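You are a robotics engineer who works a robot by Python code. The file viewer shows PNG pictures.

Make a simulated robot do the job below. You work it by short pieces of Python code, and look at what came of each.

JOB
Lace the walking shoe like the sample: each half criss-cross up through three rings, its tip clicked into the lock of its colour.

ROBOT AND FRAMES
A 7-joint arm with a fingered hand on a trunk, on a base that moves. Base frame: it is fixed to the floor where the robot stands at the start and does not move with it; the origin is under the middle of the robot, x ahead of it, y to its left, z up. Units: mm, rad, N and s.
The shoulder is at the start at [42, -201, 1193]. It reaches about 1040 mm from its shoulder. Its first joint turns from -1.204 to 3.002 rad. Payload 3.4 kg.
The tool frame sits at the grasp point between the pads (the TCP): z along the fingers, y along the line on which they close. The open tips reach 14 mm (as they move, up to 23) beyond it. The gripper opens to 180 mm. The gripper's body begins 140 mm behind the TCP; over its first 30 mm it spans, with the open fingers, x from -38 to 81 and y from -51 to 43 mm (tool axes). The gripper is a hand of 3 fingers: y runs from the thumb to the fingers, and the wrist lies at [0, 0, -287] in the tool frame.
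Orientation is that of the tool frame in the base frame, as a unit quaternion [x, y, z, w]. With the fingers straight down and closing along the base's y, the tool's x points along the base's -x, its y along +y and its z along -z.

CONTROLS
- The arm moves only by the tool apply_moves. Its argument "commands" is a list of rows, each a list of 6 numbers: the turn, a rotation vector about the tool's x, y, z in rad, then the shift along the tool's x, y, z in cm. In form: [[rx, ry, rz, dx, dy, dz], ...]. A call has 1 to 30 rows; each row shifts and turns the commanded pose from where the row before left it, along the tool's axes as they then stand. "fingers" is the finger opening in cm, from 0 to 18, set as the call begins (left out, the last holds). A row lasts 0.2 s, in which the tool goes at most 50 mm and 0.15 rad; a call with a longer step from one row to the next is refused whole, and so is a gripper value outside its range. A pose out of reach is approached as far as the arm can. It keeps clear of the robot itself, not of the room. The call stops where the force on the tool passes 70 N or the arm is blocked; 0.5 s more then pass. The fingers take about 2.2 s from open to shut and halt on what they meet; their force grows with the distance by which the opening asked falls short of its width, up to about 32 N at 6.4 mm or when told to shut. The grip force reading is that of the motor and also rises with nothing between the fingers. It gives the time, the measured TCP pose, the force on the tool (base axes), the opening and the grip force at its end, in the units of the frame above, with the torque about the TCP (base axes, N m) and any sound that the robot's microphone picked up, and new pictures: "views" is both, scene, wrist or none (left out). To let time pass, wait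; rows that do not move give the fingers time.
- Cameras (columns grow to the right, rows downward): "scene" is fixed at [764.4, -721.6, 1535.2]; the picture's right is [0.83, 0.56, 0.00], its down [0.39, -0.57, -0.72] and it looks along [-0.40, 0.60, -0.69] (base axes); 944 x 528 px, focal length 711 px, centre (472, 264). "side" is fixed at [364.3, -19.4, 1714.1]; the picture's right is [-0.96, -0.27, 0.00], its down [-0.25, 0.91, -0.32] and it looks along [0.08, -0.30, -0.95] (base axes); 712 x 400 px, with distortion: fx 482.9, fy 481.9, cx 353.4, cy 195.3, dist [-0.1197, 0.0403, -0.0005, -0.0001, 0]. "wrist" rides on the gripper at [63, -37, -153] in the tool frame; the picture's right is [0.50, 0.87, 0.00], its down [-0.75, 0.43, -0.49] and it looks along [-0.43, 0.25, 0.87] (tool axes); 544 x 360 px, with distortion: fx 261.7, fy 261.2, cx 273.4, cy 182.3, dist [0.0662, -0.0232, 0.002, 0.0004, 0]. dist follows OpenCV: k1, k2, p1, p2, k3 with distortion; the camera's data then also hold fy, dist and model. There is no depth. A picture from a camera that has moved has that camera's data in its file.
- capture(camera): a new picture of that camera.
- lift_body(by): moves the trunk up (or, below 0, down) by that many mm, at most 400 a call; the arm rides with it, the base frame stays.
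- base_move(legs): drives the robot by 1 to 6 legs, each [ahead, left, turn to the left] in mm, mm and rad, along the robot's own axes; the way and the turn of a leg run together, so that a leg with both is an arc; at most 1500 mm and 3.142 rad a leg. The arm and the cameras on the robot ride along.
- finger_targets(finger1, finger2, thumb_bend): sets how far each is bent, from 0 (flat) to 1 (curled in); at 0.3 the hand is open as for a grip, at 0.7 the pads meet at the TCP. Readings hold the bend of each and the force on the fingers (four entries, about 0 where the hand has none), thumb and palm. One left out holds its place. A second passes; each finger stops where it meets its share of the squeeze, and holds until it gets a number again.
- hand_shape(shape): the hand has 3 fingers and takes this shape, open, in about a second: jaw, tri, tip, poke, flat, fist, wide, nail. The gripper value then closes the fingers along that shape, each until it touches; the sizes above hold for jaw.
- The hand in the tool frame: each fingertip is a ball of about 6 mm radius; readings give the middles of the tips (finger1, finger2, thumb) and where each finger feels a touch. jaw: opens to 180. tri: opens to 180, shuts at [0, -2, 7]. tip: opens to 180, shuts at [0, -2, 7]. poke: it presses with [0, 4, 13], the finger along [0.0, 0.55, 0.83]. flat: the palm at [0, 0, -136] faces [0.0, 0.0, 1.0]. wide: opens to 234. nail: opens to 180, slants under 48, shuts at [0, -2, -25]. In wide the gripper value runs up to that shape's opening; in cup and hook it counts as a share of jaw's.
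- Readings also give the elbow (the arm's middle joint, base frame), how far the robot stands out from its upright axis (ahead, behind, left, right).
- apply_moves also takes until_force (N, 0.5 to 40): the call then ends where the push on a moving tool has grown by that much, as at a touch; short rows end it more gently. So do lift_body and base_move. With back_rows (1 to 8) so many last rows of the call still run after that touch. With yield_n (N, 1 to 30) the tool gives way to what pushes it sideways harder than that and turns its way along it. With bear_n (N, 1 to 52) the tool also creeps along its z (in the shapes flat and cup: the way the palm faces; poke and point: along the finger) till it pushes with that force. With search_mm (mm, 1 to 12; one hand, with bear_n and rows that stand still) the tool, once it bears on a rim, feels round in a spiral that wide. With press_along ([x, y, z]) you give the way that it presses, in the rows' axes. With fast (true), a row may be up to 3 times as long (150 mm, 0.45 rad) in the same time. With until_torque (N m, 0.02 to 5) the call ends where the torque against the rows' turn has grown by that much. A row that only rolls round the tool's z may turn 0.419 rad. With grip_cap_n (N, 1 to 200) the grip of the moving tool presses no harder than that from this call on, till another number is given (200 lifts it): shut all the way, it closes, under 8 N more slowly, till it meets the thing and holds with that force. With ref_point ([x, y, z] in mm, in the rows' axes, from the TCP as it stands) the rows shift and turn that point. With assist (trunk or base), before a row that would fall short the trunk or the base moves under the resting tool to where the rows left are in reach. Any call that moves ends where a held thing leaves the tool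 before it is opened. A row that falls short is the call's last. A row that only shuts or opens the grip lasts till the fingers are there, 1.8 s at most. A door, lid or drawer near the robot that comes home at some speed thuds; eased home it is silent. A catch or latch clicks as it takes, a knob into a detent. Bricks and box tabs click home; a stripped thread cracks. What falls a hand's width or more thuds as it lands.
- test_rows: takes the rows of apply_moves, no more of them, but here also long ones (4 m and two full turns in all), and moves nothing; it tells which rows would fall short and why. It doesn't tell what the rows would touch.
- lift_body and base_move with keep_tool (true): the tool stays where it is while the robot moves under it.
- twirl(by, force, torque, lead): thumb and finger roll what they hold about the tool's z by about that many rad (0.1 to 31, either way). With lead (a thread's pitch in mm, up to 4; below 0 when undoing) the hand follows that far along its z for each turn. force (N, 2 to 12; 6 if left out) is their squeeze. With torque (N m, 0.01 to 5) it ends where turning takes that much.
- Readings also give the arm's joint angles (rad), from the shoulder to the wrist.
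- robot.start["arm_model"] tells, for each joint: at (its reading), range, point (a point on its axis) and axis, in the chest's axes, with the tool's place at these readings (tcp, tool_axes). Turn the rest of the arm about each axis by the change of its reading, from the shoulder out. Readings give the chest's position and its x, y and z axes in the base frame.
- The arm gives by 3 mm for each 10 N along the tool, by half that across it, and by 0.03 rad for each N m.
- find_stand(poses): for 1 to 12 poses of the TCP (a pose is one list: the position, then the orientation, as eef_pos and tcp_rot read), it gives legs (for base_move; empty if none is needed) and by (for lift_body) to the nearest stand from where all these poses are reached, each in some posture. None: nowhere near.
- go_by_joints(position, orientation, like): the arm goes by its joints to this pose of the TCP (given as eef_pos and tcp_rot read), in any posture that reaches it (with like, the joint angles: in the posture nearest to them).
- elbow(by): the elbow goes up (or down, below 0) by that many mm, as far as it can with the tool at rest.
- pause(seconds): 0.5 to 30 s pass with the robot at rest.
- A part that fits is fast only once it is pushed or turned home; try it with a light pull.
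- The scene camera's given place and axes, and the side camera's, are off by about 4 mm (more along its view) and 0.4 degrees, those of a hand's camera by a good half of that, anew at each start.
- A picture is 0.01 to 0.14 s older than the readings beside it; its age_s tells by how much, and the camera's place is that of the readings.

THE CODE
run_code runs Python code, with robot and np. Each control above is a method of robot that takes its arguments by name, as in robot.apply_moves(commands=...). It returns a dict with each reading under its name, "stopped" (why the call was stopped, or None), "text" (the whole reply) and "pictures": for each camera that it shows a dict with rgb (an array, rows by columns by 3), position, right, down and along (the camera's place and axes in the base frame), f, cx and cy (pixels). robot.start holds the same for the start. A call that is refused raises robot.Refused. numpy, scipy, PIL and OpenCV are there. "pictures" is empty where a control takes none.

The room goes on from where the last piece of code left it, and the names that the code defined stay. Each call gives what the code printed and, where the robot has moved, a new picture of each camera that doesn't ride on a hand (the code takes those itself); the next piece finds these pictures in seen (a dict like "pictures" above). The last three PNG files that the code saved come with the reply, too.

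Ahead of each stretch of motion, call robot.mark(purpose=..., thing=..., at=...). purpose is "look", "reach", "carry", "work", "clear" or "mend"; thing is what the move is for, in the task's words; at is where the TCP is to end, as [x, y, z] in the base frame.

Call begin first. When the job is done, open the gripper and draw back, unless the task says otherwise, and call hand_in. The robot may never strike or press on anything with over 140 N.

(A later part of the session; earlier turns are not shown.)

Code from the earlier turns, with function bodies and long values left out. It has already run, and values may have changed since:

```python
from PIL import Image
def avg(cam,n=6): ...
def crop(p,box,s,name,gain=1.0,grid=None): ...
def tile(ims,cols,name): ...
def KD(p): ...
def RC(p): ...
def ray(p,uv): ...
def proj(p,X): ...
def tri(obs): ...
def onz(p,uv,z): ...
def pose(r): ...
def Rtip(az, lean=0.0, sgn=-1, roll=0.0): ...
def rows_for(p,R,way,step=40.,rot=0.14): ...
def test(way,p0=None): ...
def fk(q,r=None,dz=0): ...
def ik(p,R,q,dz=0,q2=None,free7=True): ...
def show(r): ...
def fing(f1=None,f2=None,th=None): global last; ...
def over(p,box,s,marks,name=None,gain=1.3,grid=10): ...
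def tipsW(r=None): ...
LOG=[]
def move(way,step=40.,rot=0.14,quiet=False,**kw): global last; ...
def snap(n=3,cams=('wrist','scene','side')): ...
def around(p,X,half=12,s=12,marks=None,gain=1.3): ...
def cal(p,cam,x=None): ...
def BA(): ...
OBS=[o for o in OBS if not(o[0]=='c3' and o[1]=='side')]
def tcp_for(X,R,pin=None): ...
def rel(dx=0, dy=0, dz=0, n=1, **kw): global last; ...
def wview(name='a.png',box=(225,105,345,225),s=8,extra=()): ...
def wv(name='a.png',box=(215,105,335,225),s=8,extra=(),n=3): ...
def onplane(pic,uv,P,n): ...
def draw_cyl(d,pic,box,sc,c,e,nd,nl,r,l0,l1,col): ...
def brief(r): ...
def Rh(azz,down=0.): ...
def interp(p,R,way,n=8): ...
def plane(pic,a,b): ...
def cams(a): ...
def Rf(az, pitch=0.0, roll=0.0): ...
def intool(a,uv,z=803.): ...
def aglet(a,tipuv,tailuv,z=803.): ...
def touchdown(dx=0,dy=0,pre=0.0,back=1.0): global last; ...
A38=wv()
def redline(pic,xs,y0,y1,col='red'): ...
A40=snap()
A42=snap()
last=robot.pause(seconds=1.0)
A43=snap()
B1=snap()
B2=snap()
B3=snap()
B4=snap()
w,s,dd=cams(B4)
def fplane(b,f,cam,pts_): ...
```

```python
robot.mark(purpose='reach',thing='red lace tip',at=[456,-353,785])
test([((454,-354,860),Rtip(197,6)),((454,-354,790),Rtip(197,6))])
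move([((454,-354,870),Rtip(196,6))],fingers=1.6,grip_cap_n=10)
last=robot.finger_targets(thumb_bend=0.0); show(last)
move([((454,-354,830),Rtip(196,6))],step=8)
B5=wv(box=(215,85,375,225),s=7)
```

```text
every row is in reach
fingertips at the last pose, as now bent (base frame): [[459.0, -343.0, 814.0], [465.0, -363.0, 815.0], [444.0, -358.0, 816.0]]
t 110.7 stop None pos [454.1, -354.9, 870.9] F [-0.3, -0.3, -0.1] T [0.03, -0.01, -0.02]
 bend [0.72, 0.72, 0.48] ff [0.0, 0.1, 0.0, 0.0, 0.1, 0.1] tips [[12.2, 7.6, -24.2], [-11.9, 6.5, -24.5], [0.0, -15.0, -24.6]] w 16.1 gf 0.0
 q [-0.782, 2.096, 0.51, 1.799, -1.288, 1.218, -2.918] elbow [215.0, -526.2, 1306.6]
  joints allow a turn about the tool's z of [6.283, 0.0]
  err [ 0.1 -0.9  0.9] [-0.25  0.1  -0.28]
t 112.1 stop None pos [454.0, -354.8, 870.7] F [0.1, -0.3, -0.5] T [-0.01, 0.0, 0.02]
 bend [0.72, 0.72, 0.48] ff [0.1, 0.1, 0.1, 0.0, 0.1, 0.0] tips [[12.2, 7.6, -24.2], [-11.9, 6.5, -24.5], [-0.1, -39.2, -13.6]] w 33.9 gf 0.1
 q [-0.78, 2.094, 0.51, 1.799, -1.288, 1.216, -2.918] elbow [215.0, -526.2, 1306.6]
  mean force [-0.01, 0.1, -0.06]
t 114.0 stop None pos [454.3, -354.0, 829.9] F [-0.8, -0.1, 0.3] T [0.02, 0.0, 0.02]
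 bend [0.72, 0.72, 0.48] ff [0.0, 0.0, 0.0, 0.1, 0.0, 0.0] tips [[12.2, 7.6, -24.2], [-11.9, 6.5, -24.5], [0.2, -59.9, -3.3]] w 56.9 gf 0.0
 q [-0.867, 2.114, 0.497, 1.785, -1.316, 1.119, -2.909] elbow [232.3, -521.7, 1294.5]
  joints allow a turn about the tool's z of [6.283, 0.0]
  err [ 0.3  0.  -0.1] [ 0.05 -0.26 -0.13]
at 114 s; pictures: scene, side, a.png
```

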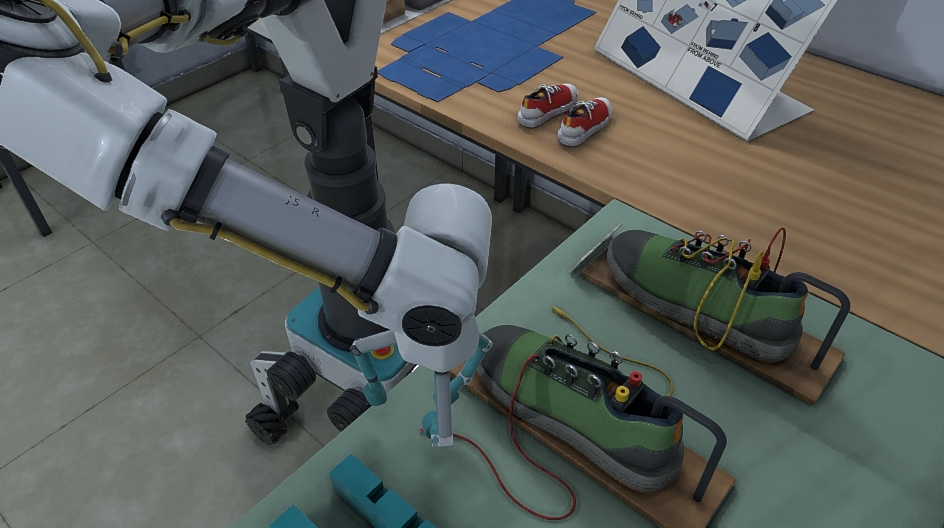

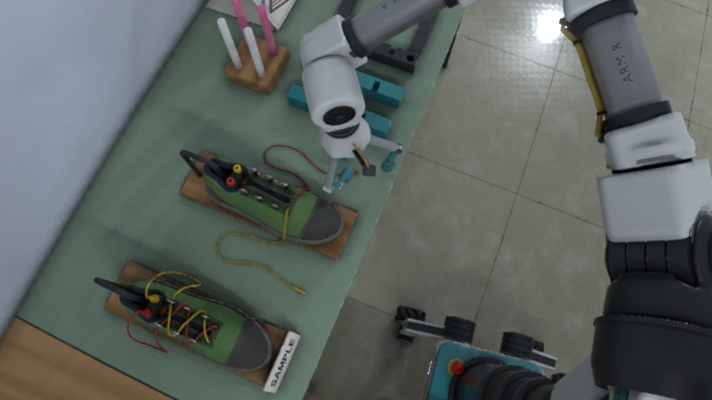

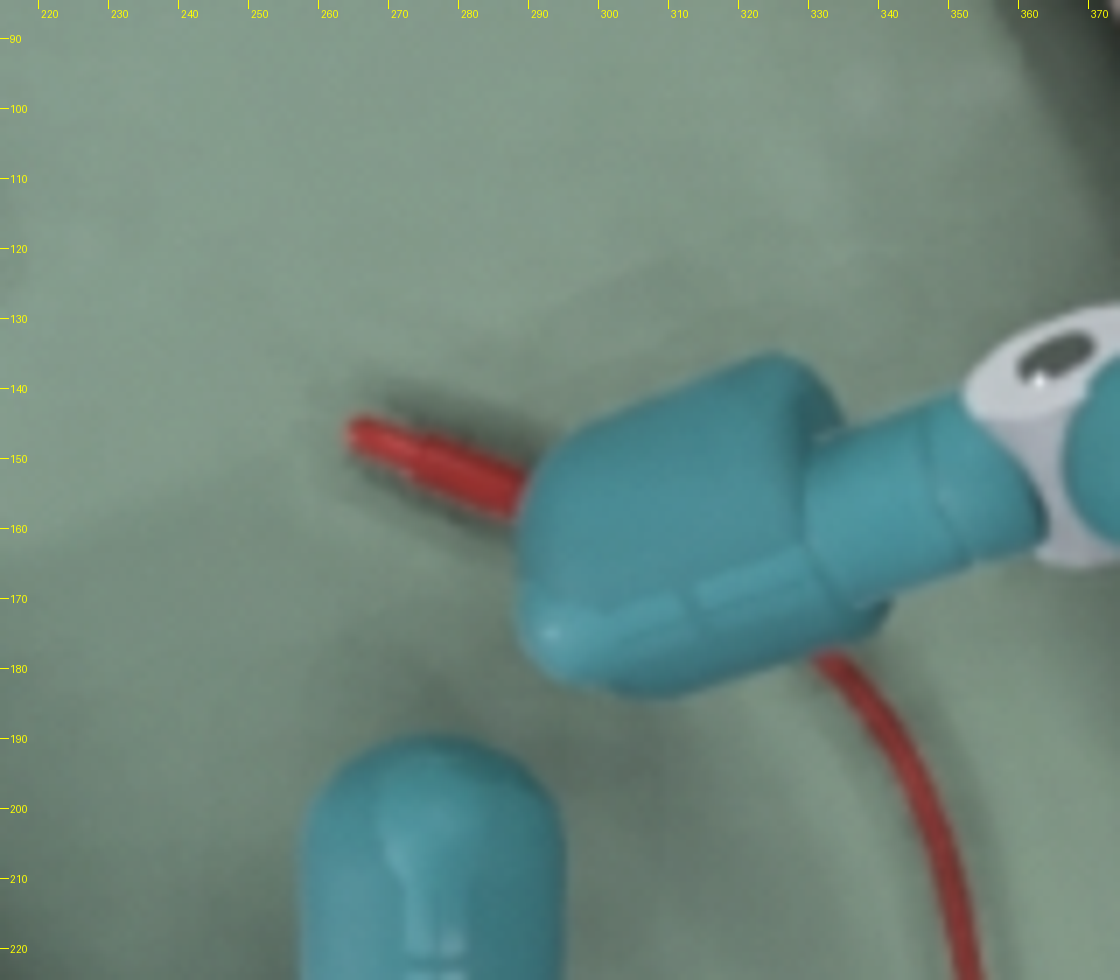

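```python
for i in range(2):
    last=robot.pause(seconds=1.0); print(last['clock'],last['fingertips'],last['bend'])
```

```text
115.0 [[12.2, 7.6, -24.2], [-11.9, 6.5, -24.5], [0.6, -72.3, -0.3]] [0.72, 0.72, 0.48]
116.0 [[12.2, 7.6, -24.2], [-11.9, 6.5, -24.5], [0.2, -85.9, 0.4]] [0.72, 0.72, 0.44]
at 116 s; pictures: scene, side
```

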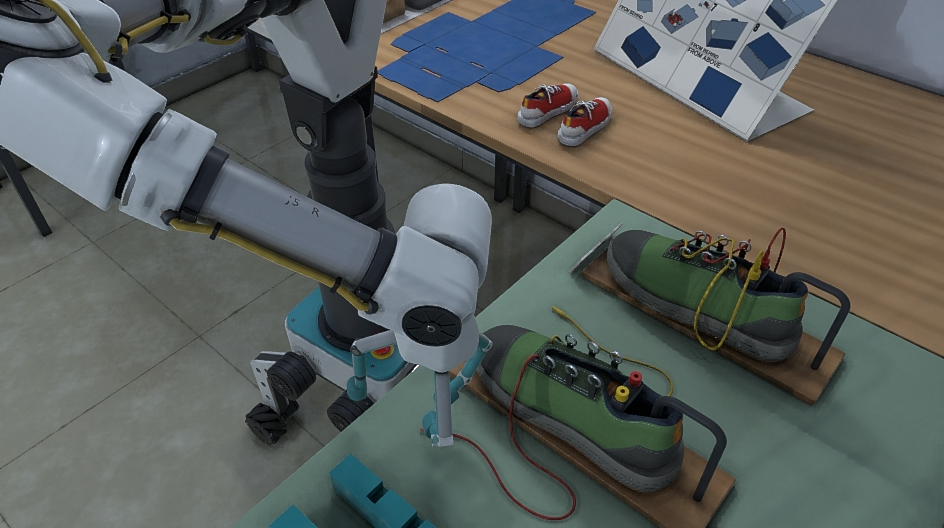

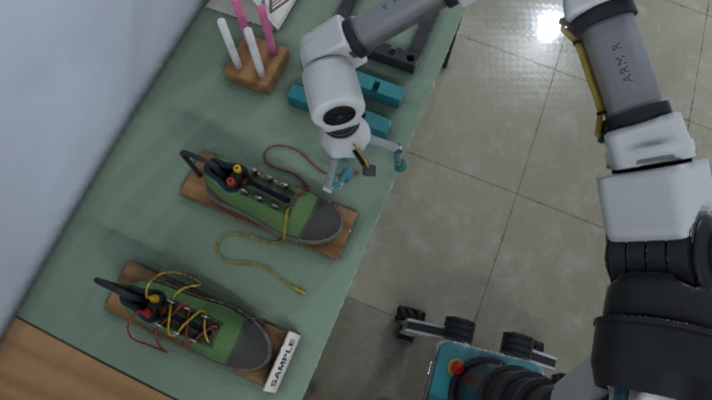

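```python
tip,d,az=aglet(B5,(263.8,146.2),(287,154.8))
d=np.array([np.cos(np.radians(205)),np.sin(np.radians(205)),0])
PIN=np.array([0,4.6,-21.])
R=Rtip(196,6); t=tcp_for(tip-19.5*d,R); print(t)
move([(t+[0,0,28],R,6),(t+[0,0,8],R,3)])
B6=wv(box=(225,115,345,225),s=8)
print(intool(B6,(263.8,146.2)))
```

```text
tip [ 445.86 -359.22  803.  ] tail [ 462.26 -351.15  803.  ] len 18.3 az 206.2
[ 457.03 -352.85  782.6 ]
t 118.8 stop None pos [455.7, -353.4, 791.0] F [-0.2, -0.6, 0.4] T [0.0, 0.0, 0.02]
 bend [0.72, 0.72, 0.27] ff [0.0, 0.1, 0.0, 0.1, 0.0, 0.0] tips [[12.2, 7.6, -24.2], [-11.9, 6.5, -24.5], [-0.2, -123.2, -6.4]] w 116.9 gf 0.0
 q [-0.991, 2.142, 0.531, 1.738, -1.339, 1.058, -2.913] elbow [247.5, -516.0, 1281.8]
  joints allow a turn about the tool's z of [6.283, 0.0]
  err [-1.33 -0.55  0.4 ] [-0.08  0.3   0.37]
[ 10.04 -12.78 -10.66]
at 119 s; pictures: scene, side, a.png
```

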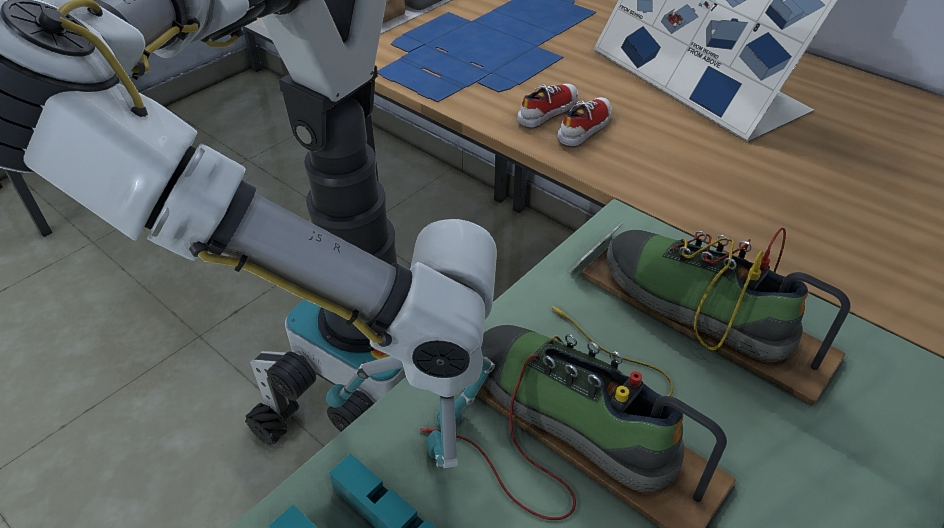

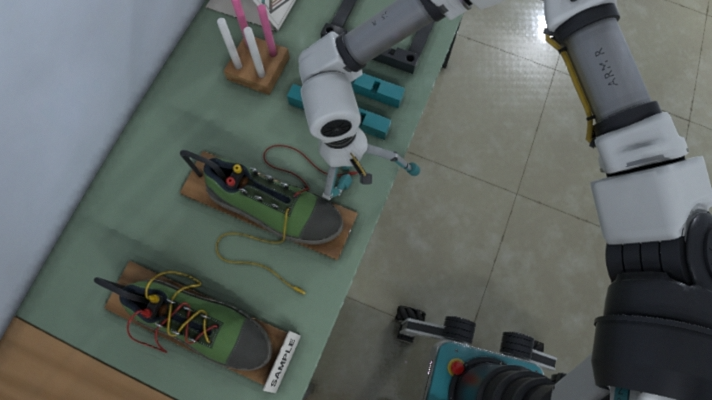

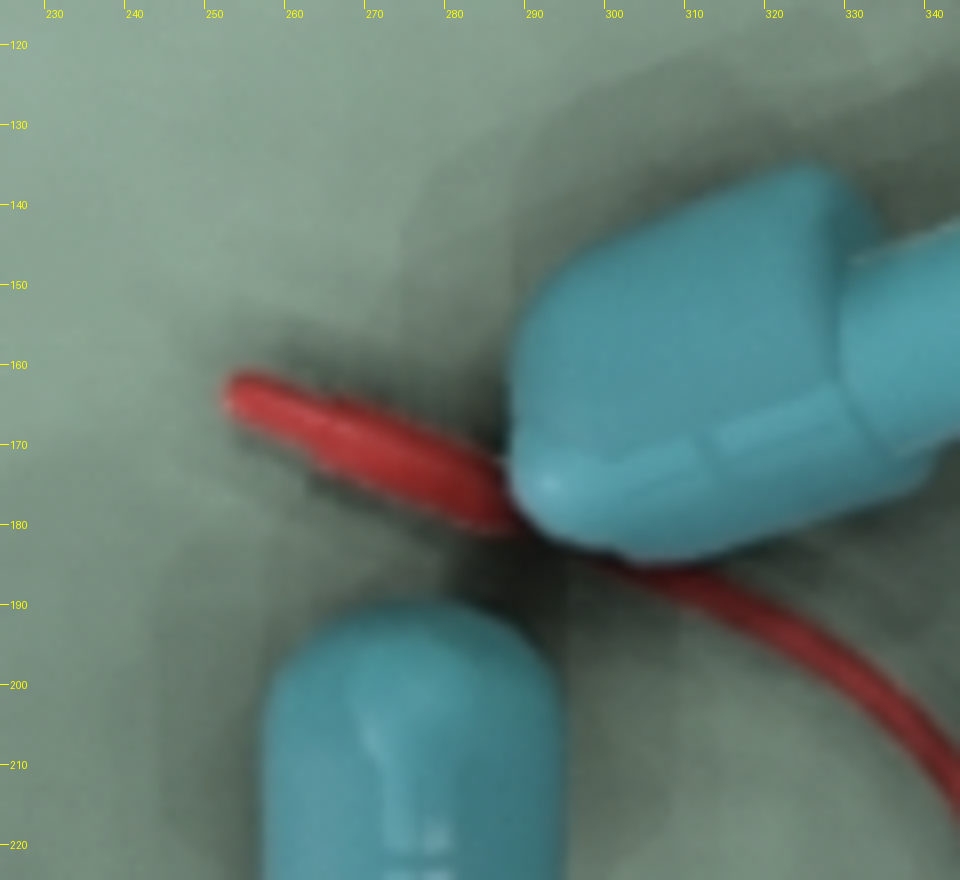

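```python
a=wv('a.png',box=(200,100,340,230),s=7)
w,s,dd=cams(a)
Image.fromarray(a['wrist']['rgb'].astype(np.uint8)).resize((1088,720)).save('b.png')
Image.fromarray(a['scene']['rgb'].astype(np.uint8)).resize((1416,792)).save('c.png')
print(intool(a,(252,162.8)),intool(a,(289,179.5)))
```

```text
[ -2.96 -13.79 -10.55] [ -0.45  10.8  -13.27]
at 119 s; pictures: a.png, b.png, c.png
```

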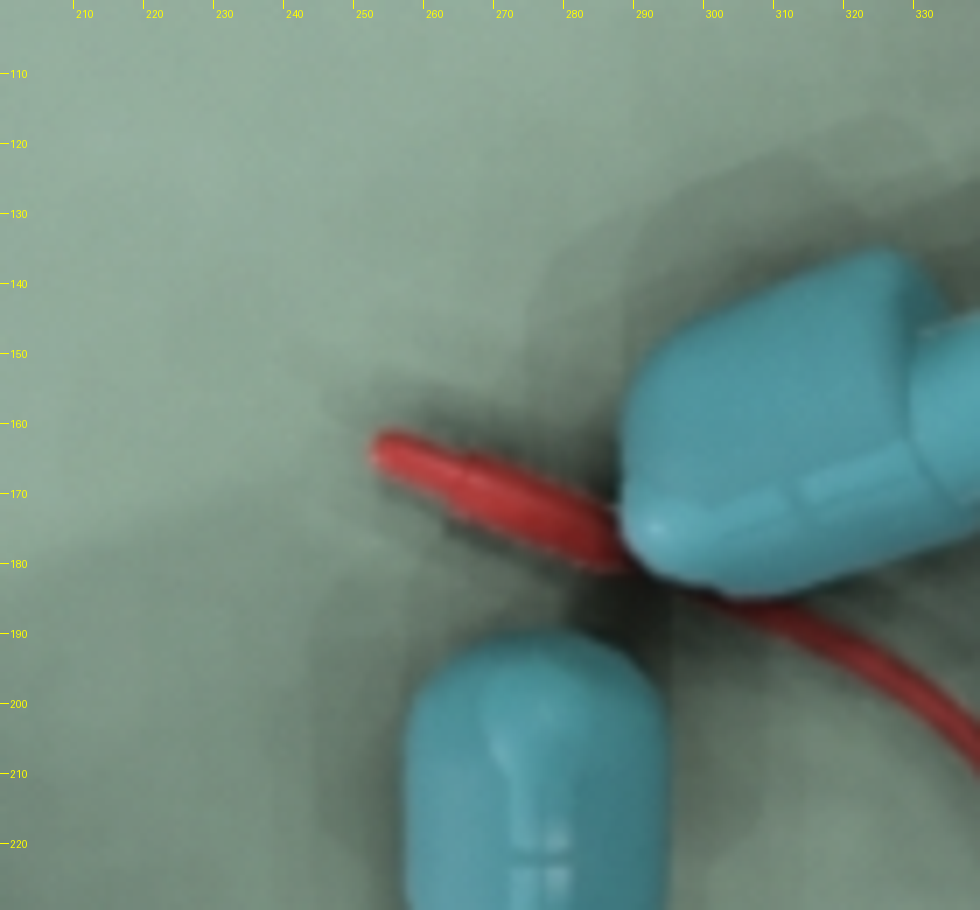

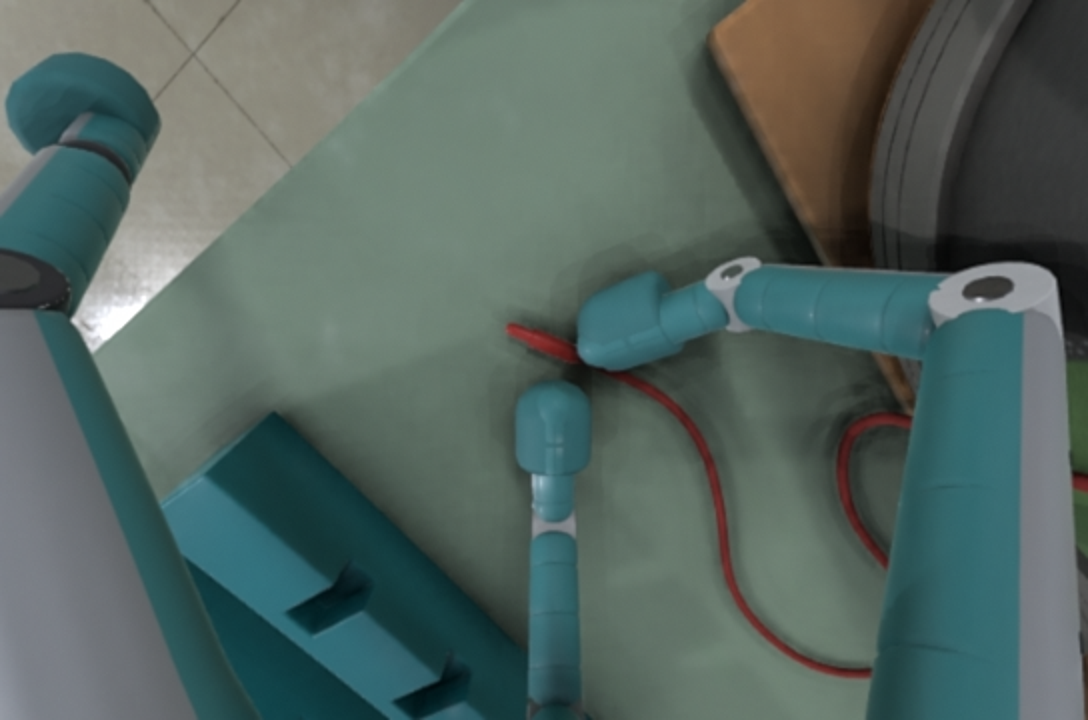

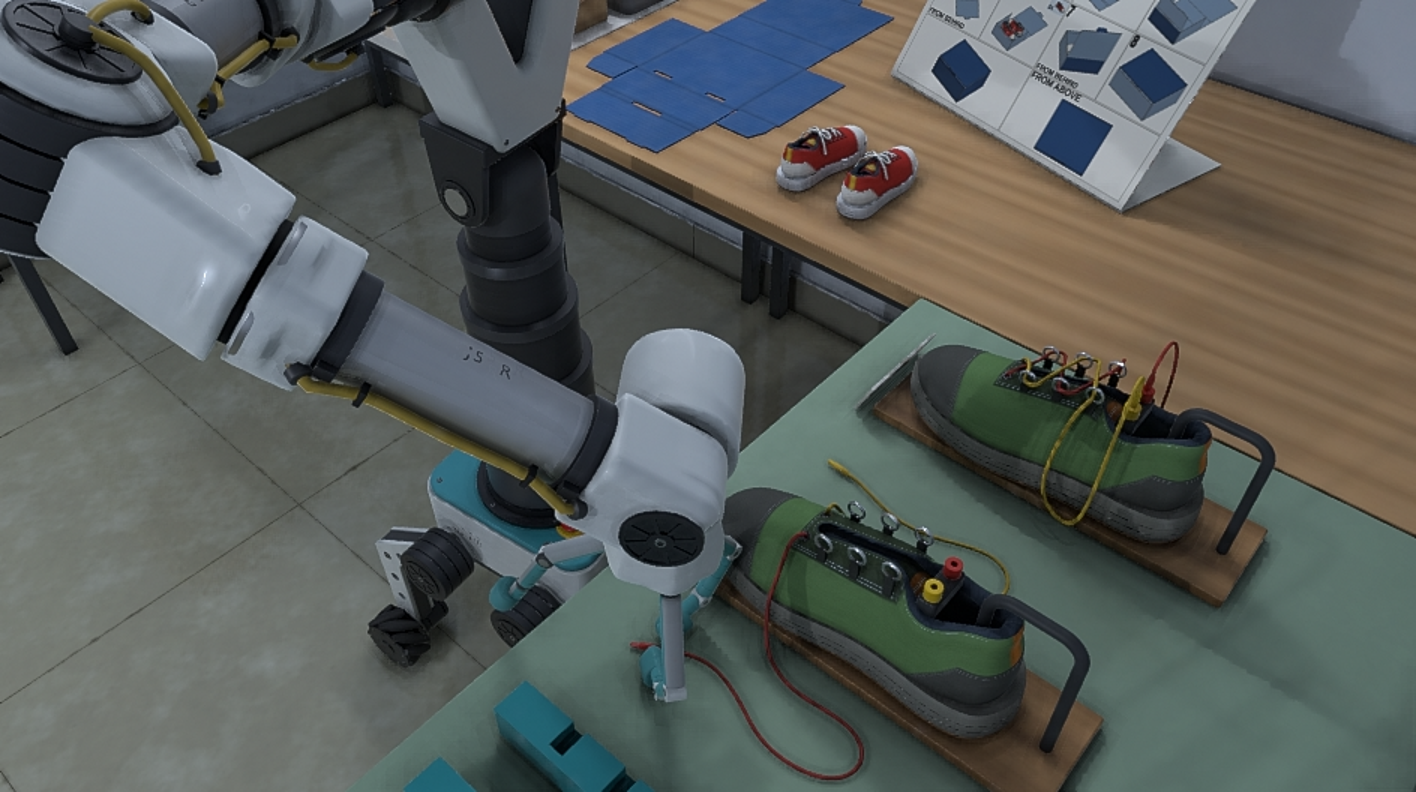

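```python
p,R=pose(last)
robot.mark(purpose='reach',thing='red lace tip',at=[float(x) for x in p+R@np.array([-1.1,1.3,7.5])])
touchdown(-1.1,1.3,pre=4.0,back=1.0)
a=wv('a.png',box=(200,100,340,230),s=7)
print(last['text'])
```

```text
t 122.8 None pos [458.1, -352.7, 782.2] F [0.6, -0.5, -0.1] ff [0.0, 0.0] tips [[12.2, 7.6, -24.2], [-11.9, 6.5, -24.5]] bend [0.72, 0.72, 0.02] touch None
clock: 122.8
eef_pos: [458.1, -352.7, 782.2]
tcp_rot: [0.599, 0.799, -0.044, -0.033]
force: [0.6, -0.5, -0.1]
ft_torque: [0.01, -0.02, 0.01]
grip_width: 131.1
gripper_force: 0.1
shape: fingers
bend: [0.72, 0.72, 0.02]
finger forces: [0.0, 0.0, 0.0, 0.0, 0.0, 0.0]
fingertips: [[12.2, 7.6, -24.2], [-11.9, 6.5, -24.5], [-0.1, -138.7, -14.6]]
joint angles: [-1.011, 2.149, 0.529, 1.726, -1.339, 1.04, -2.915]
elbow: [250.7, -512.6, 1276.7]
joints allow a turn about the tool's z of: [6.283, 0.0]
a touch in row 16; it went on from row 26
trunk travel left (down, up): [-303.0, 239.0]
robot x, y, heading: [-2.2, 2.4, 0.0]
stands out: [580.0, 255.0, 236.0, 605.0]
chest position: [24.6, -5.2, 1196.0]
chest axes: [[0.9974, 0.0004, -0.0723], [0.0, 1.0, 0.0053], [0.0723, -0.0053, 0.9974]]
at 123 s; pictures: scene, side, a.png
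```

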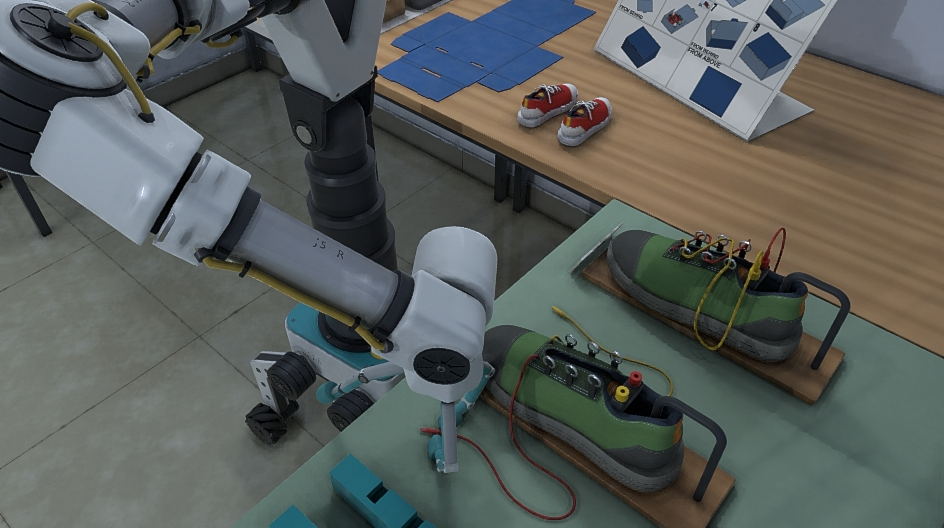

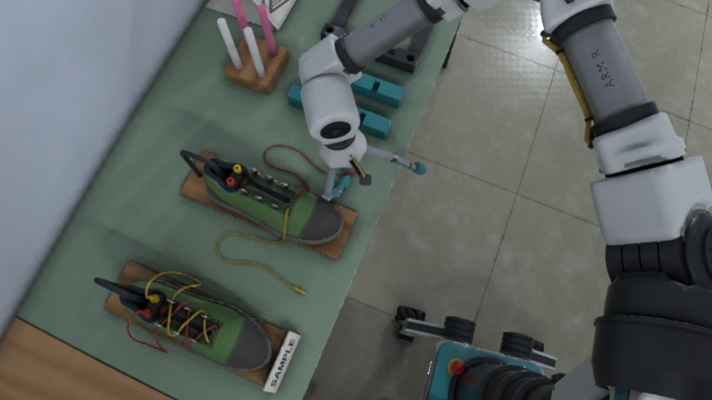

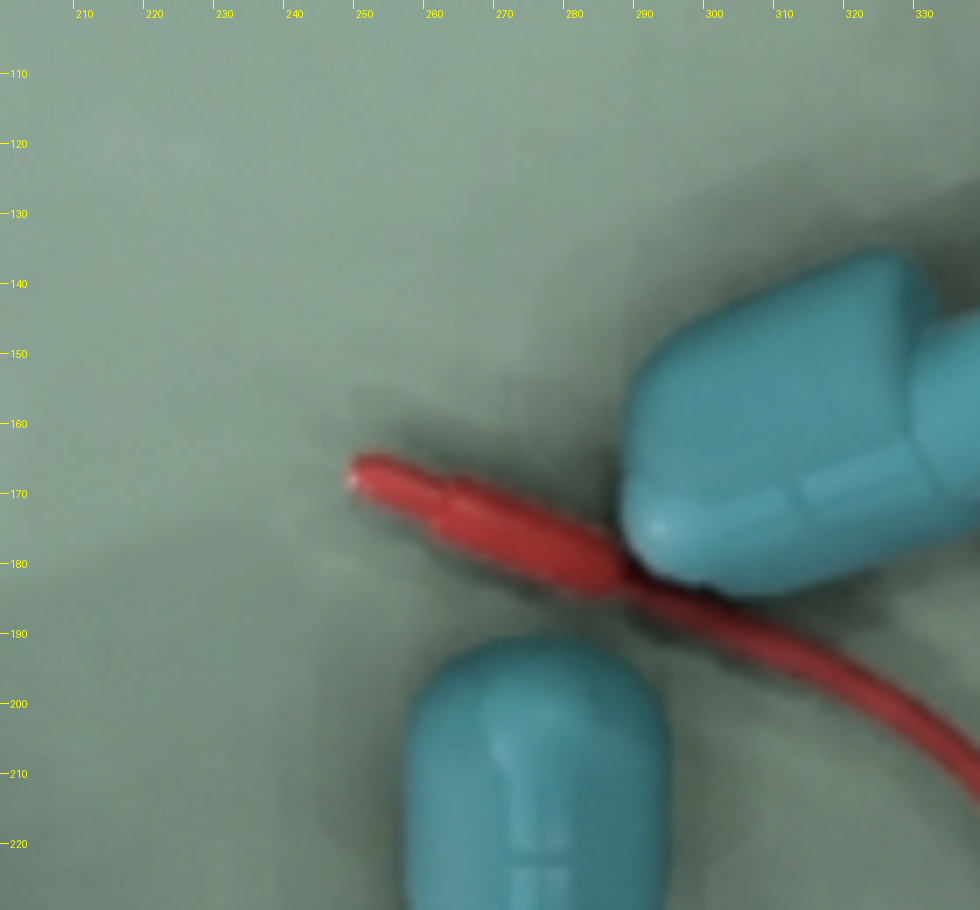

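```python
print(intool(a,(249.5,166.5)),intool(a,(289,183)))
fing(1.0,1.0); brief(last)
a=wv('a.png',box=(200,100,340,230),s=7)
print(last['text'])
```

```text
[ -3.75 -16.32 -19.12] [ -0.46   8.46 -21.86]
t 123.7 stop None pos [458.2, -352.6, 782.2] F [0.1, 0.9, -0.2] T [0.01, 0.01, 0.02]
 bend [0.76, 0.75, 0.02] ff [0.0, 0.0, 0.0, 0.0, 0.0, 0.0] tips [[5.6, 1.4, -30.2], [-5.4, 1.1, -30.0], [-0.1, -138.7, -14.6]] w 124.5 gf 0.0
 q [-1.009, 2.149, 0.529, 1.726, -1.339, 1.04, -2.915] elbow [250.7, -512.6, 1276.7]
  mean force [-0.04, -0.14, 0.38]
t 123.7 None pos [458.2, -352.6, 782.2] F [0.1, 0.9, -0.2] ff [0.0, 0.0] tips [[5.6, 1.4, -30.2], [-5.4, 1.1, -30.0]] bend [0.76, 0.75, 0.02] touch None
clock: 123.7
eef_pos: [458.2, -352.6, 782.2]
tcp_rot: [0.598, 0.799, -0.045, -0.033]
force: [0.1, 0.9, -0.2]
mean force: [-0.04, -0.14, 0.38]
ft_torque: [0.01, 0.01, 0.02]
grip_width: 124.5
gripper_force: 0.0
shape: fingers
bend: [0.76, 0.75, 0.02]
finger forces: [0.0, 0.0, 0.0, 0.0, 0.0, 0.0]
fingertips: [[5.6, 1.4, -30.2], [-5.4, 1.1, -30.0], [-0.1, -138.7, -14.6]]
joint angles: [-1.009, 2.149, 0.529, 1.726, -1.339, 1.04, -2.915]
elbow: [250.7, -512.6, 1276.7]
trunk travel left (down, up): [-303.0, 239.0]
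robot x, y, heading: [-2.2, 2.4, 0.0]
stands out: [580.0, 255.0, 236.0, 605.0]
chest position: [24.7, -5.2, 1196.0]
chest axes: [[0.9974, 0.0004, -0.0723], [0.0, 1.0, 0.0053], [0.0723, -0.0053, 0.9974]]
at 124 s; pictures: scene, side, a.png
```

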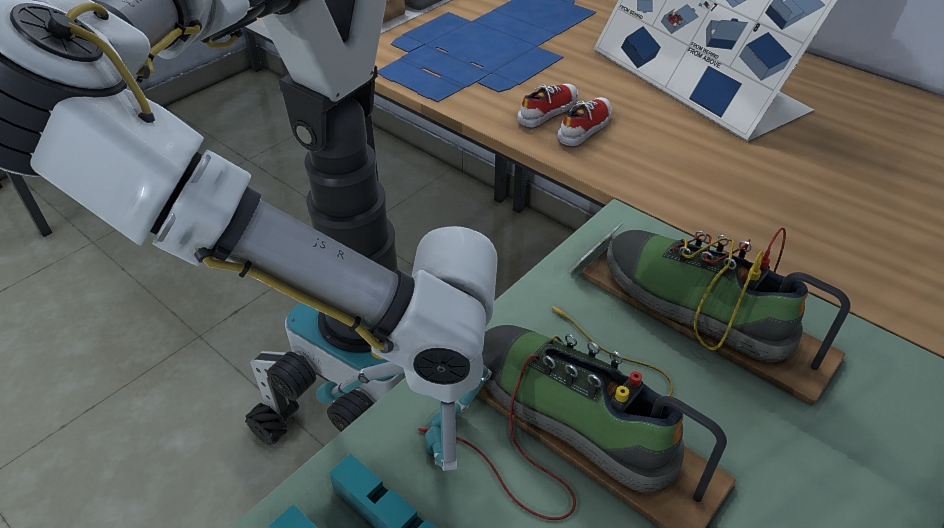

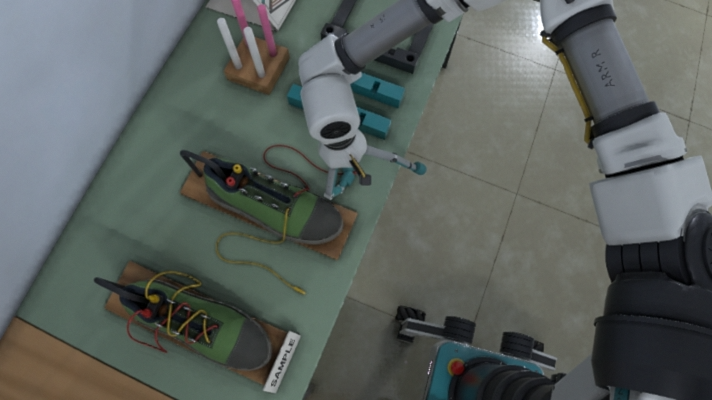

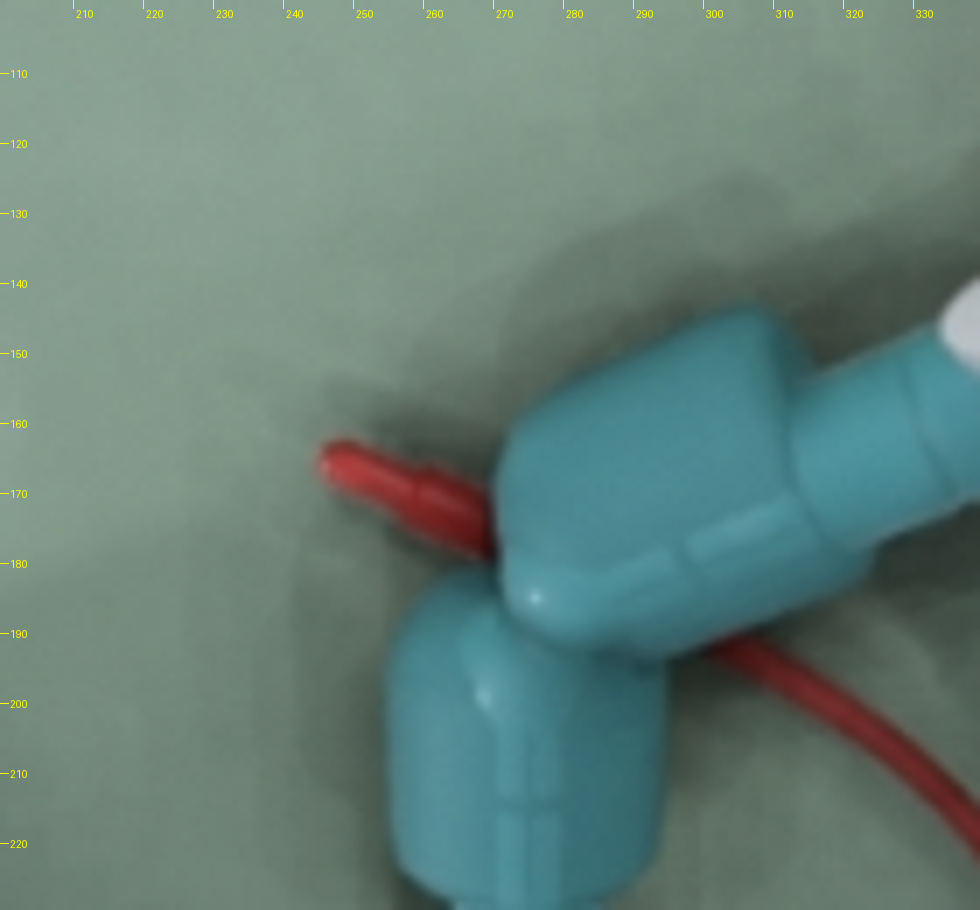

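```python
a=snap(3)
w,s,dd=cams(a)
i1=over(w,(200,100,340,230),5,[])
i2=over(s,(400,400,480,480),8,[])
tile([i1,i2],2,'a.png')
print(a['wrist'].keys(), seen.keys())
```

```text
dict_keys(['position', 'right', 'down', 'along', 'f', 'cx', 'cy', 'fy', 'dist', 'model', 'age_s', 'rgb']) dict_keys(['scene', 'side'])
at 124 s; pictures: a.png
```

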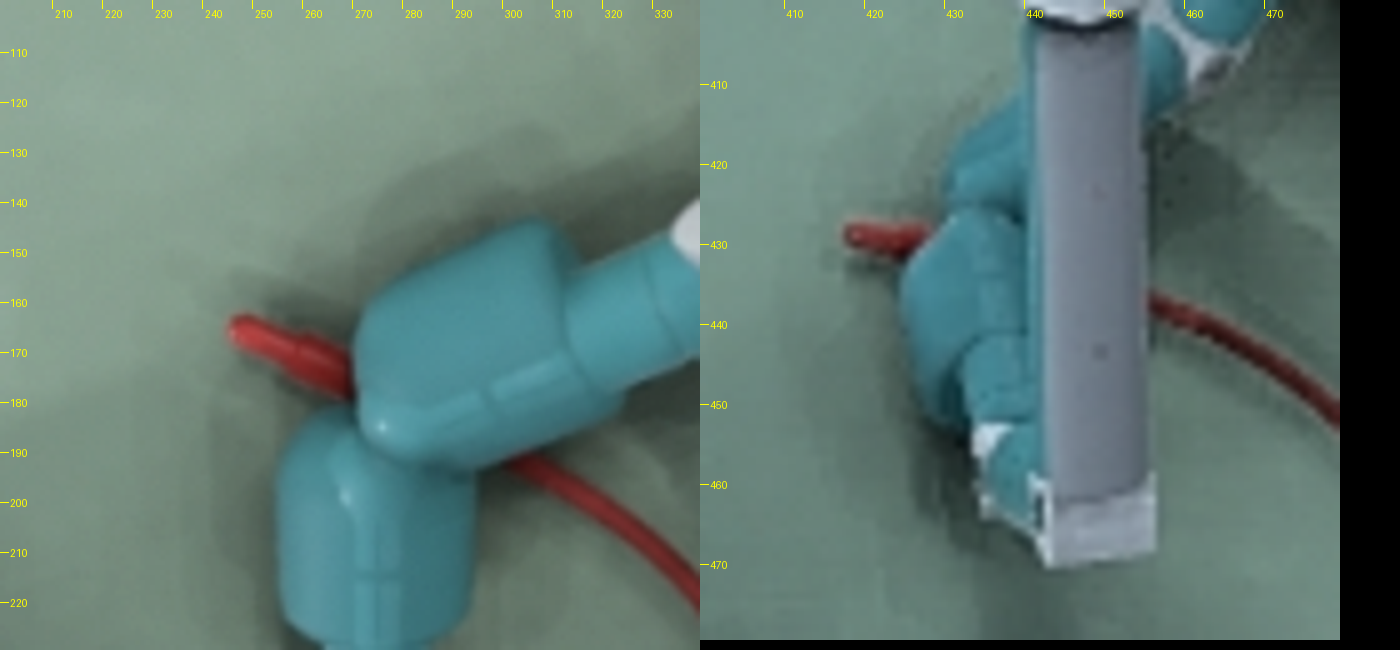

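```python
ims=[]
for i in [52,54,44,41]:
    ims.append(crop(LOG[i]['wrist'],(260,100,544,230),2.7,None,1.2,10))
tile(ims,2,'a.png')
```

```text
at 124 s; pictures: a.png
```

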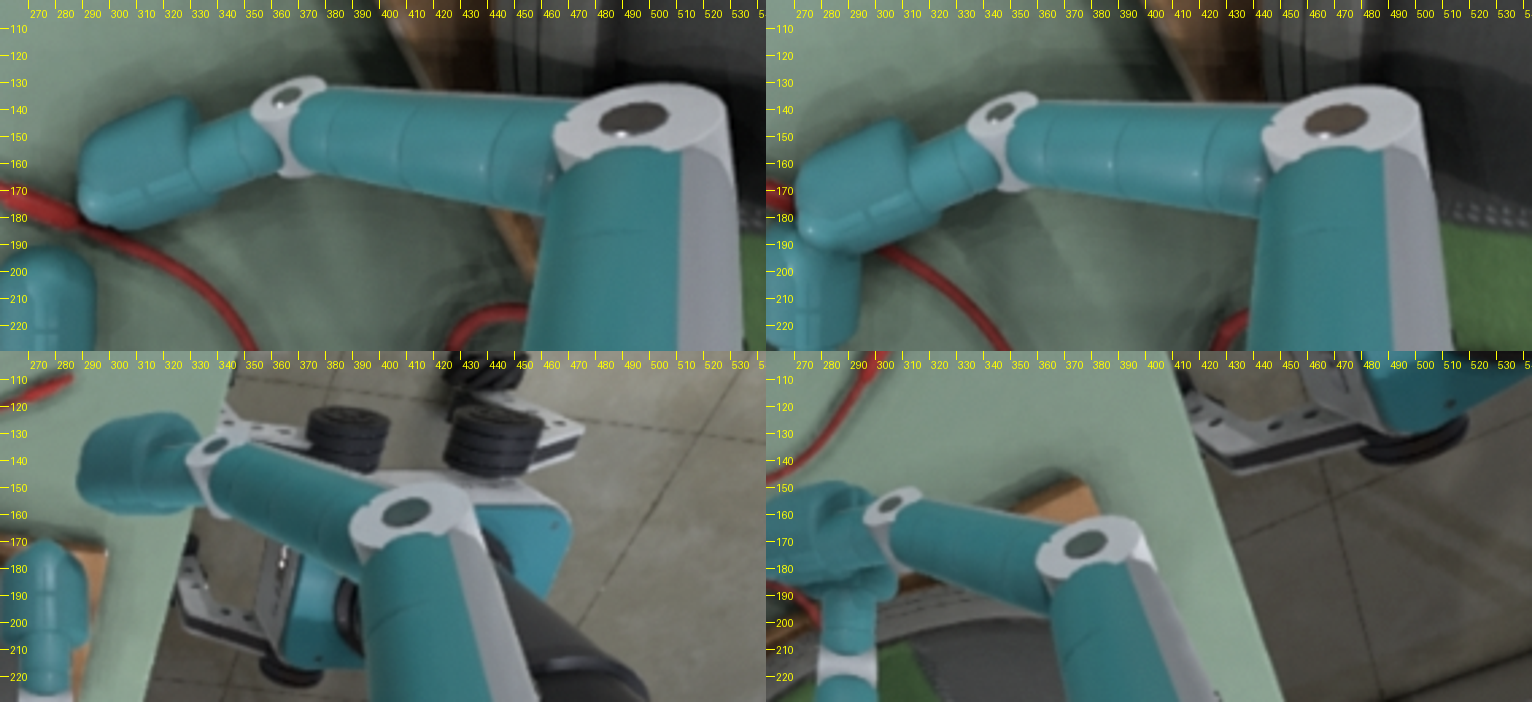

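```python
def px(x,y,col,row): return (260+(x-766*col)/2.7-.5,100+(y-351*row)/2.7-.5)
D={52:[px(634,119,0,0),px(288,97,0,0)],54:[px(1336,121,1,0),px(1000,112,1,0)],44:[px(406,512,0,1),px(215,446,0,1)],41:[px(1086,544,1,1),px(891,504,1,1)]}
for off in [(9,8),(10,9),(8,7)]:
  print('off',off)
  for i,(m,d) in D.items():
    b=LOG[i]; pic=cal(b['wrist'],'wrist'); p,R=pose(b['r'])
    rad=R@np.array((.866,.5,0)); nrm=np.cross(R[:,2],rad)
    if nrm@(pic['position']-p)<0: nrm=-nrm
    P=[]
    for uv,o in zip((m,d),off):
        X=onplane(pic,uv,p+nrm*o,nrm); P.append(np.array([(X-p)@rad,(X-p)@R[:,2]]))
    t=np.array(b['r']['fingertips'][0]); T=np.array([t@np.array([.866,.5,0]),t[2]])
    v1=P[1]-P[0]; v2=T-P[1]
    print(i,'mid',P[0].round(1),'dist',P[1].round(1),'tip',T.round(1),'L2',np.linalg.norm(v1).round(1),'a2',np.degrees(np.arctan2(-v1[0],v1[1])).round(1),'L3',np.linalg.norm(v2).round(1),'a3',np.degrees(np.arctan2(-v2[0],v2[1])).round(1))
```

```text
off (9, 8)
52 mid [ 73.2 -85.9] dist [ 50.1 -43.1] tip [ 14.4 -24.2] L2 48.6 a2 28.3 L3 40.4 a3 62.1
54 mid [ 69.4 -82.1] dist [ 41.6 -39. ] tip [  5.5 -30.2] L2 51.2 a2 32.8 L3 37.1 a3 76.2
44 mid [ 55.2 -74.2] dist [ 41. -27.] tip [16.3  7.9] L2 49.3 a2 16.8 L3 42.8 a3 35.3
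41 mid [ 47.4 -71.5] dist [ 23.9 -30. ] tip [-11.5  -1.5] L2 47.8 a2 29.5 L3 45.4 a3 51.2
off (10, 9)
52 mid [ 72.4 -87.2] dist [ 49.8 -45.2] tip [ 14.4 -24.2] L2 47.7 a2 28.3 L3 41.2 a3 59.4
54 mid [ 68.7 -83.4] dist [ 41.4 -41.2] tip [  5.5 -30.2] L2 50.3 a2 32.8 L3 37.5 a3 73.0
44 mid [ 54.9 -75.7] dist [ 40.9 -29.3] tip [16.3  7.9] L2 48.4 a2 16.7 L3 44.6 a3 33.5
41 mid [ 47.2 -73. ] dist [ 24.1 -32.2] tip [-11.5  -1.5] L2 46.9 a2 29.5 L3 47.0 a3 49.3
off (8, 7)
52 mid [ 73.9 -84.6] dist [ 50.4 -41.1] tip [ 14.4 -24.2] L2 49.5 a2 28.4 L3 39.8 a3 64.9
54 mid [ 70.  -80.7] dist [ 41.7 -36.9] tip [  5.5 -30.2] L2 52.1 a2 32.9 L3 36.8 a3 79.5
44 mid [ 55.6 -72.7] dist [ 41.1 -24.7] tip [16.3  7.9] L2 50.1 a2 16.8 L3 41.0 a3 37.3
41 mid [ 47.6 -70. ] dist [ 23.7 -27.7] tip [-11.5  -1.5] L2 48.6 a2 29.5 L3 43.9 a3 53.3
at 124 s; pictures: none, as the robot has not moved
```

```python
p,R=pose(last)
robot.mark(purpose='mend',thing='red lace tip',at=[float(x) for x in p+R@np.array([0,0,-12])])
last=robot.apply_moves(commands=[[0,0,0,0,0,-0.8]]); print(last['clock'],last['shape'],last['fingertips'],last['grip_width'])
last=robot.apply_moves(commands=[[0,0,0,0,0,-0.4]],fingers=1.3); print(last['clock'],last['shape'],last['fingertips'],last['grip_width'])
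last=robot.finger_targets(thumb_bend=0.1); print(last['clock'],last['shape'],last['fingertips'],last['grip_width'])
a=wv('a.png',box=(200,100,340,230),s=7)
```

```text
124.3 fingers [[3.4, 0.2, -29.9], [-5.4, 1.1, -30.0], [-0.1, -138.7, -14.6]] 124.0
125.1 nail [[6.5, 4.0, -25.2], [-6.8, 4.5, -26.2], [-0.1, -93.9, 6.2]] 88.4
126.8 fingers [[4.8, 1.5, -27.1], [-4.9, -0.3, -26.9], [-0.1, -118.8, -3.1]] 107.8
at 127 s; pictures: scene, side, a.png
```

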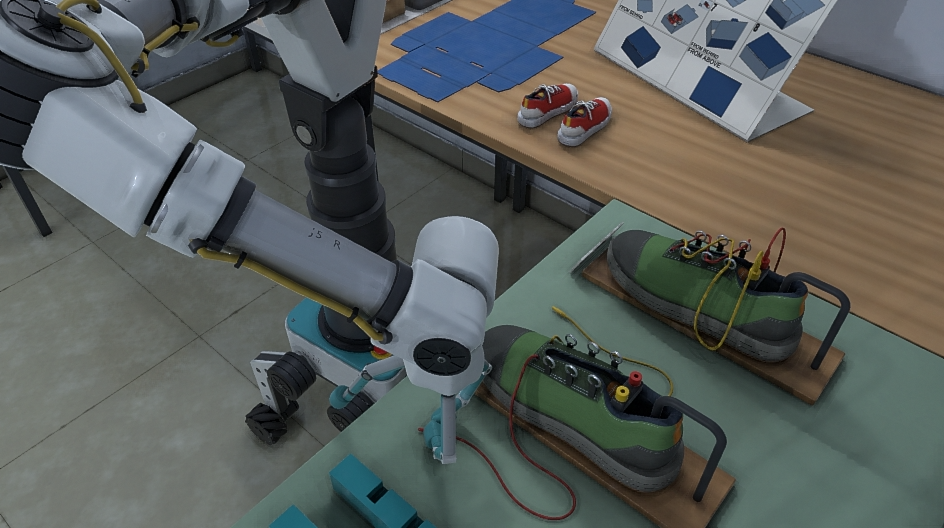

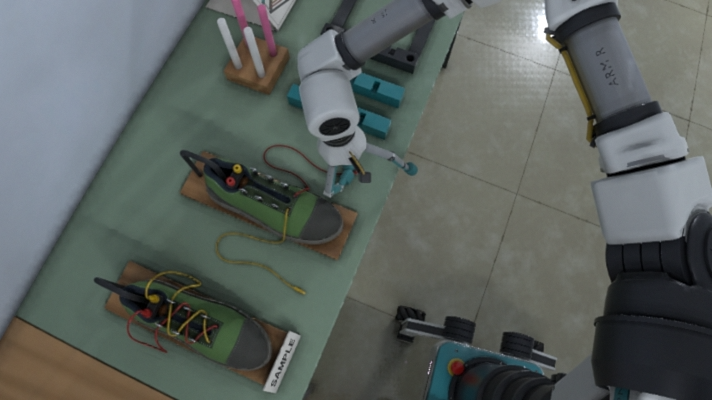

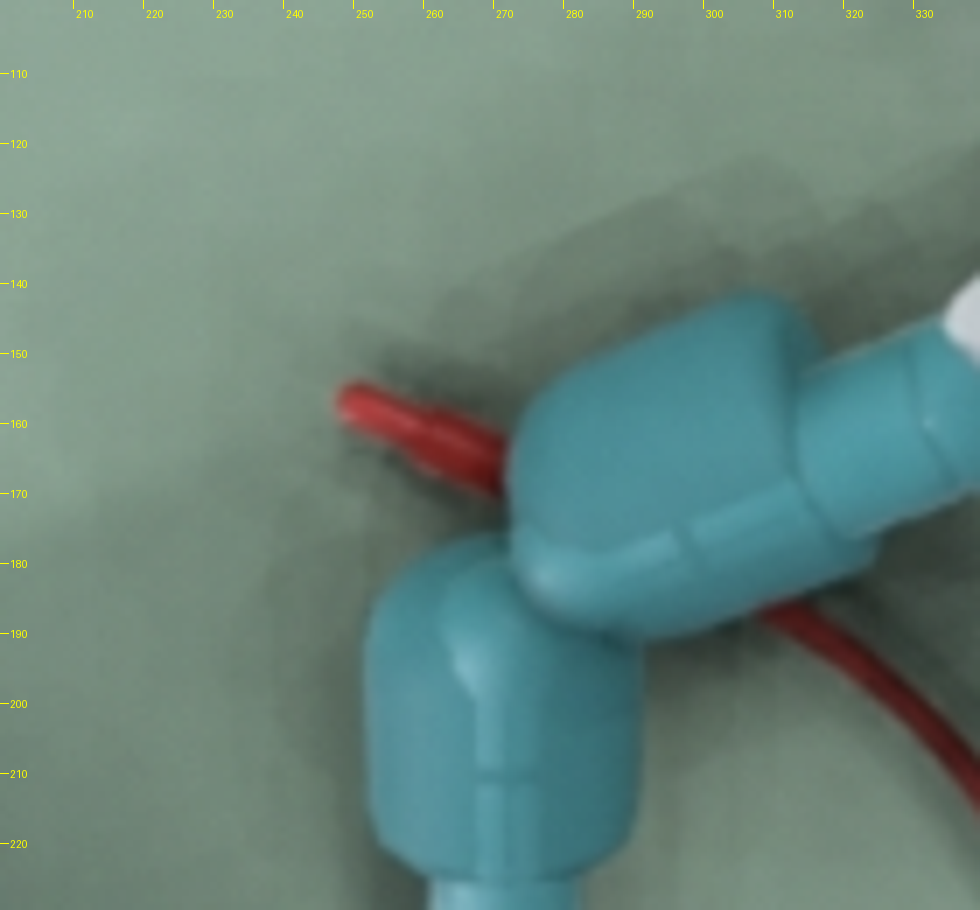

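```python
w,s,dd=cams(a)
t=onz(w,(247.7,156.3),803); m=onz(w,(268,166),803); d=(t-m)/np.linalg.norm(t-m); print(t,np.degrees(np.arctan2(d[1],d[0]))%360)
BC=np.array([0,4.8,-25.])
R1_=Rtip(196,19)
d=np.array([np.cos(np.radians(203)),np.sin(np.radians(203)),0])
G=t-d*19.5+np.array([0,0,3.7])
P1=G+np.array([0,0,16])-R1_@BC
print(P1)
test([(P1,R1_)])
```

```text
[ 442.71 -360.64  803.  ] 200.84894685998844
[ 448.47 -356.51  800.62]
every row is in reach
fingertips at the last pose, as now bent (base frame): [[456.0, -350.0, 827.0], [457.0, -360.0, 828.0], [341.0, -388.0, 843.0]]
at 127 s; pictures: scene, side
```

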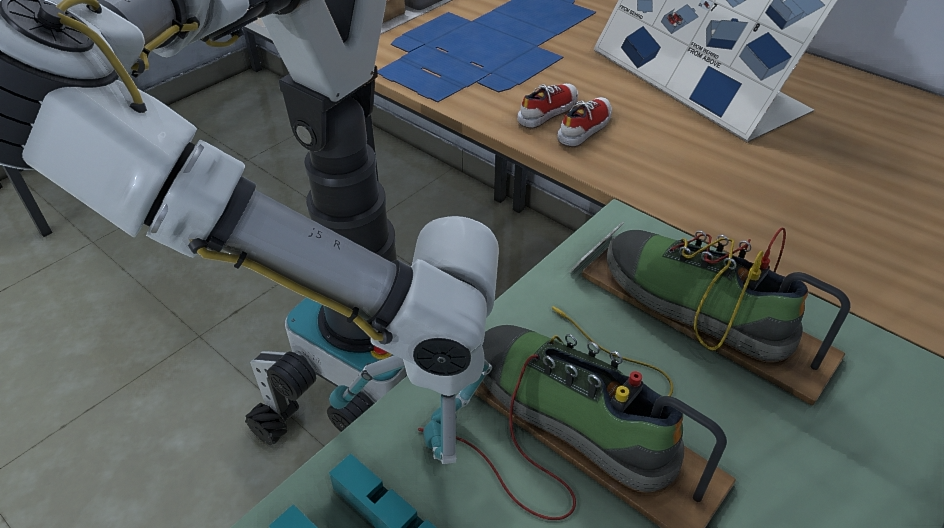

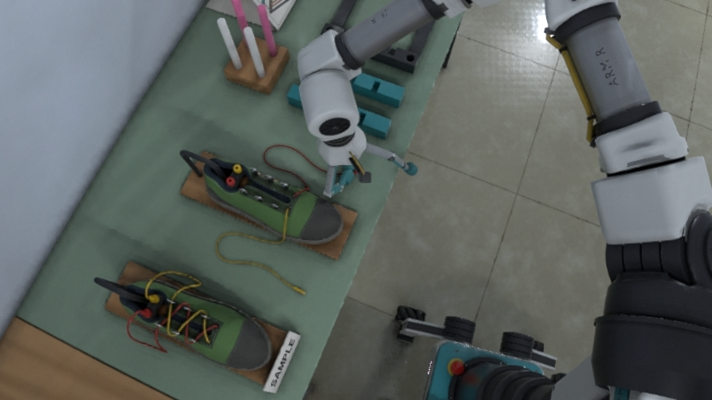

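```python
def fchain(P,R,f,r=12.,nail=True):
    rad=np.array([(.866,.5,0),(-.866,.5,0),(0,-1,0)][f])
    pts=[(r,-25),(r+36.5,-38),(r+60,-84.6),(32.6,-128)] if nail else [(r,7),(r+26,-23),(r+40,-72),(32.6,-128)]
    return [P+R@(rad*a_+np.array([0,0,b_])) for a_,b_ in pts]
Pf=G-R1_@BC
ch=fchain(Pf,R1_,0); print(np.round(ch,1))
p,R=pose(last); print(np.round(fchain(p,R,0,6),1))
o=LOG[28]; w2,s2,d2=cams(o)
o3=LOG[44]; w3,s3,d3=cams(o3)
mk=[(ch[0],6),(ch[1],8),(ch[2],11)]
i1=over(s3,(440,300,580,420),5,mk); i2=over(dd,(280,160,380,260),6,mk); i3=over(w,(340,0,544,200),3.2,mk); i4=over(w3,(240,100,544,360),2.3,mk)
tile([i1,i2,i3,i4],2,'a.png')
```

```text
[[ 458.9 -342.7  806.3]
 [ 470.8 -306.4  812.7]
 [ 490.5 -279.6  852.9]
 [ 495.6 -313.6  900.3]]
[[ 462.8 -345.8  818.8]
 [ 472.7 -310.   829.8]
 [ 483.2 -285.8  874.8]
 [ 480.  -317.   919.7]]
at 127 s; pictures: a.png
```

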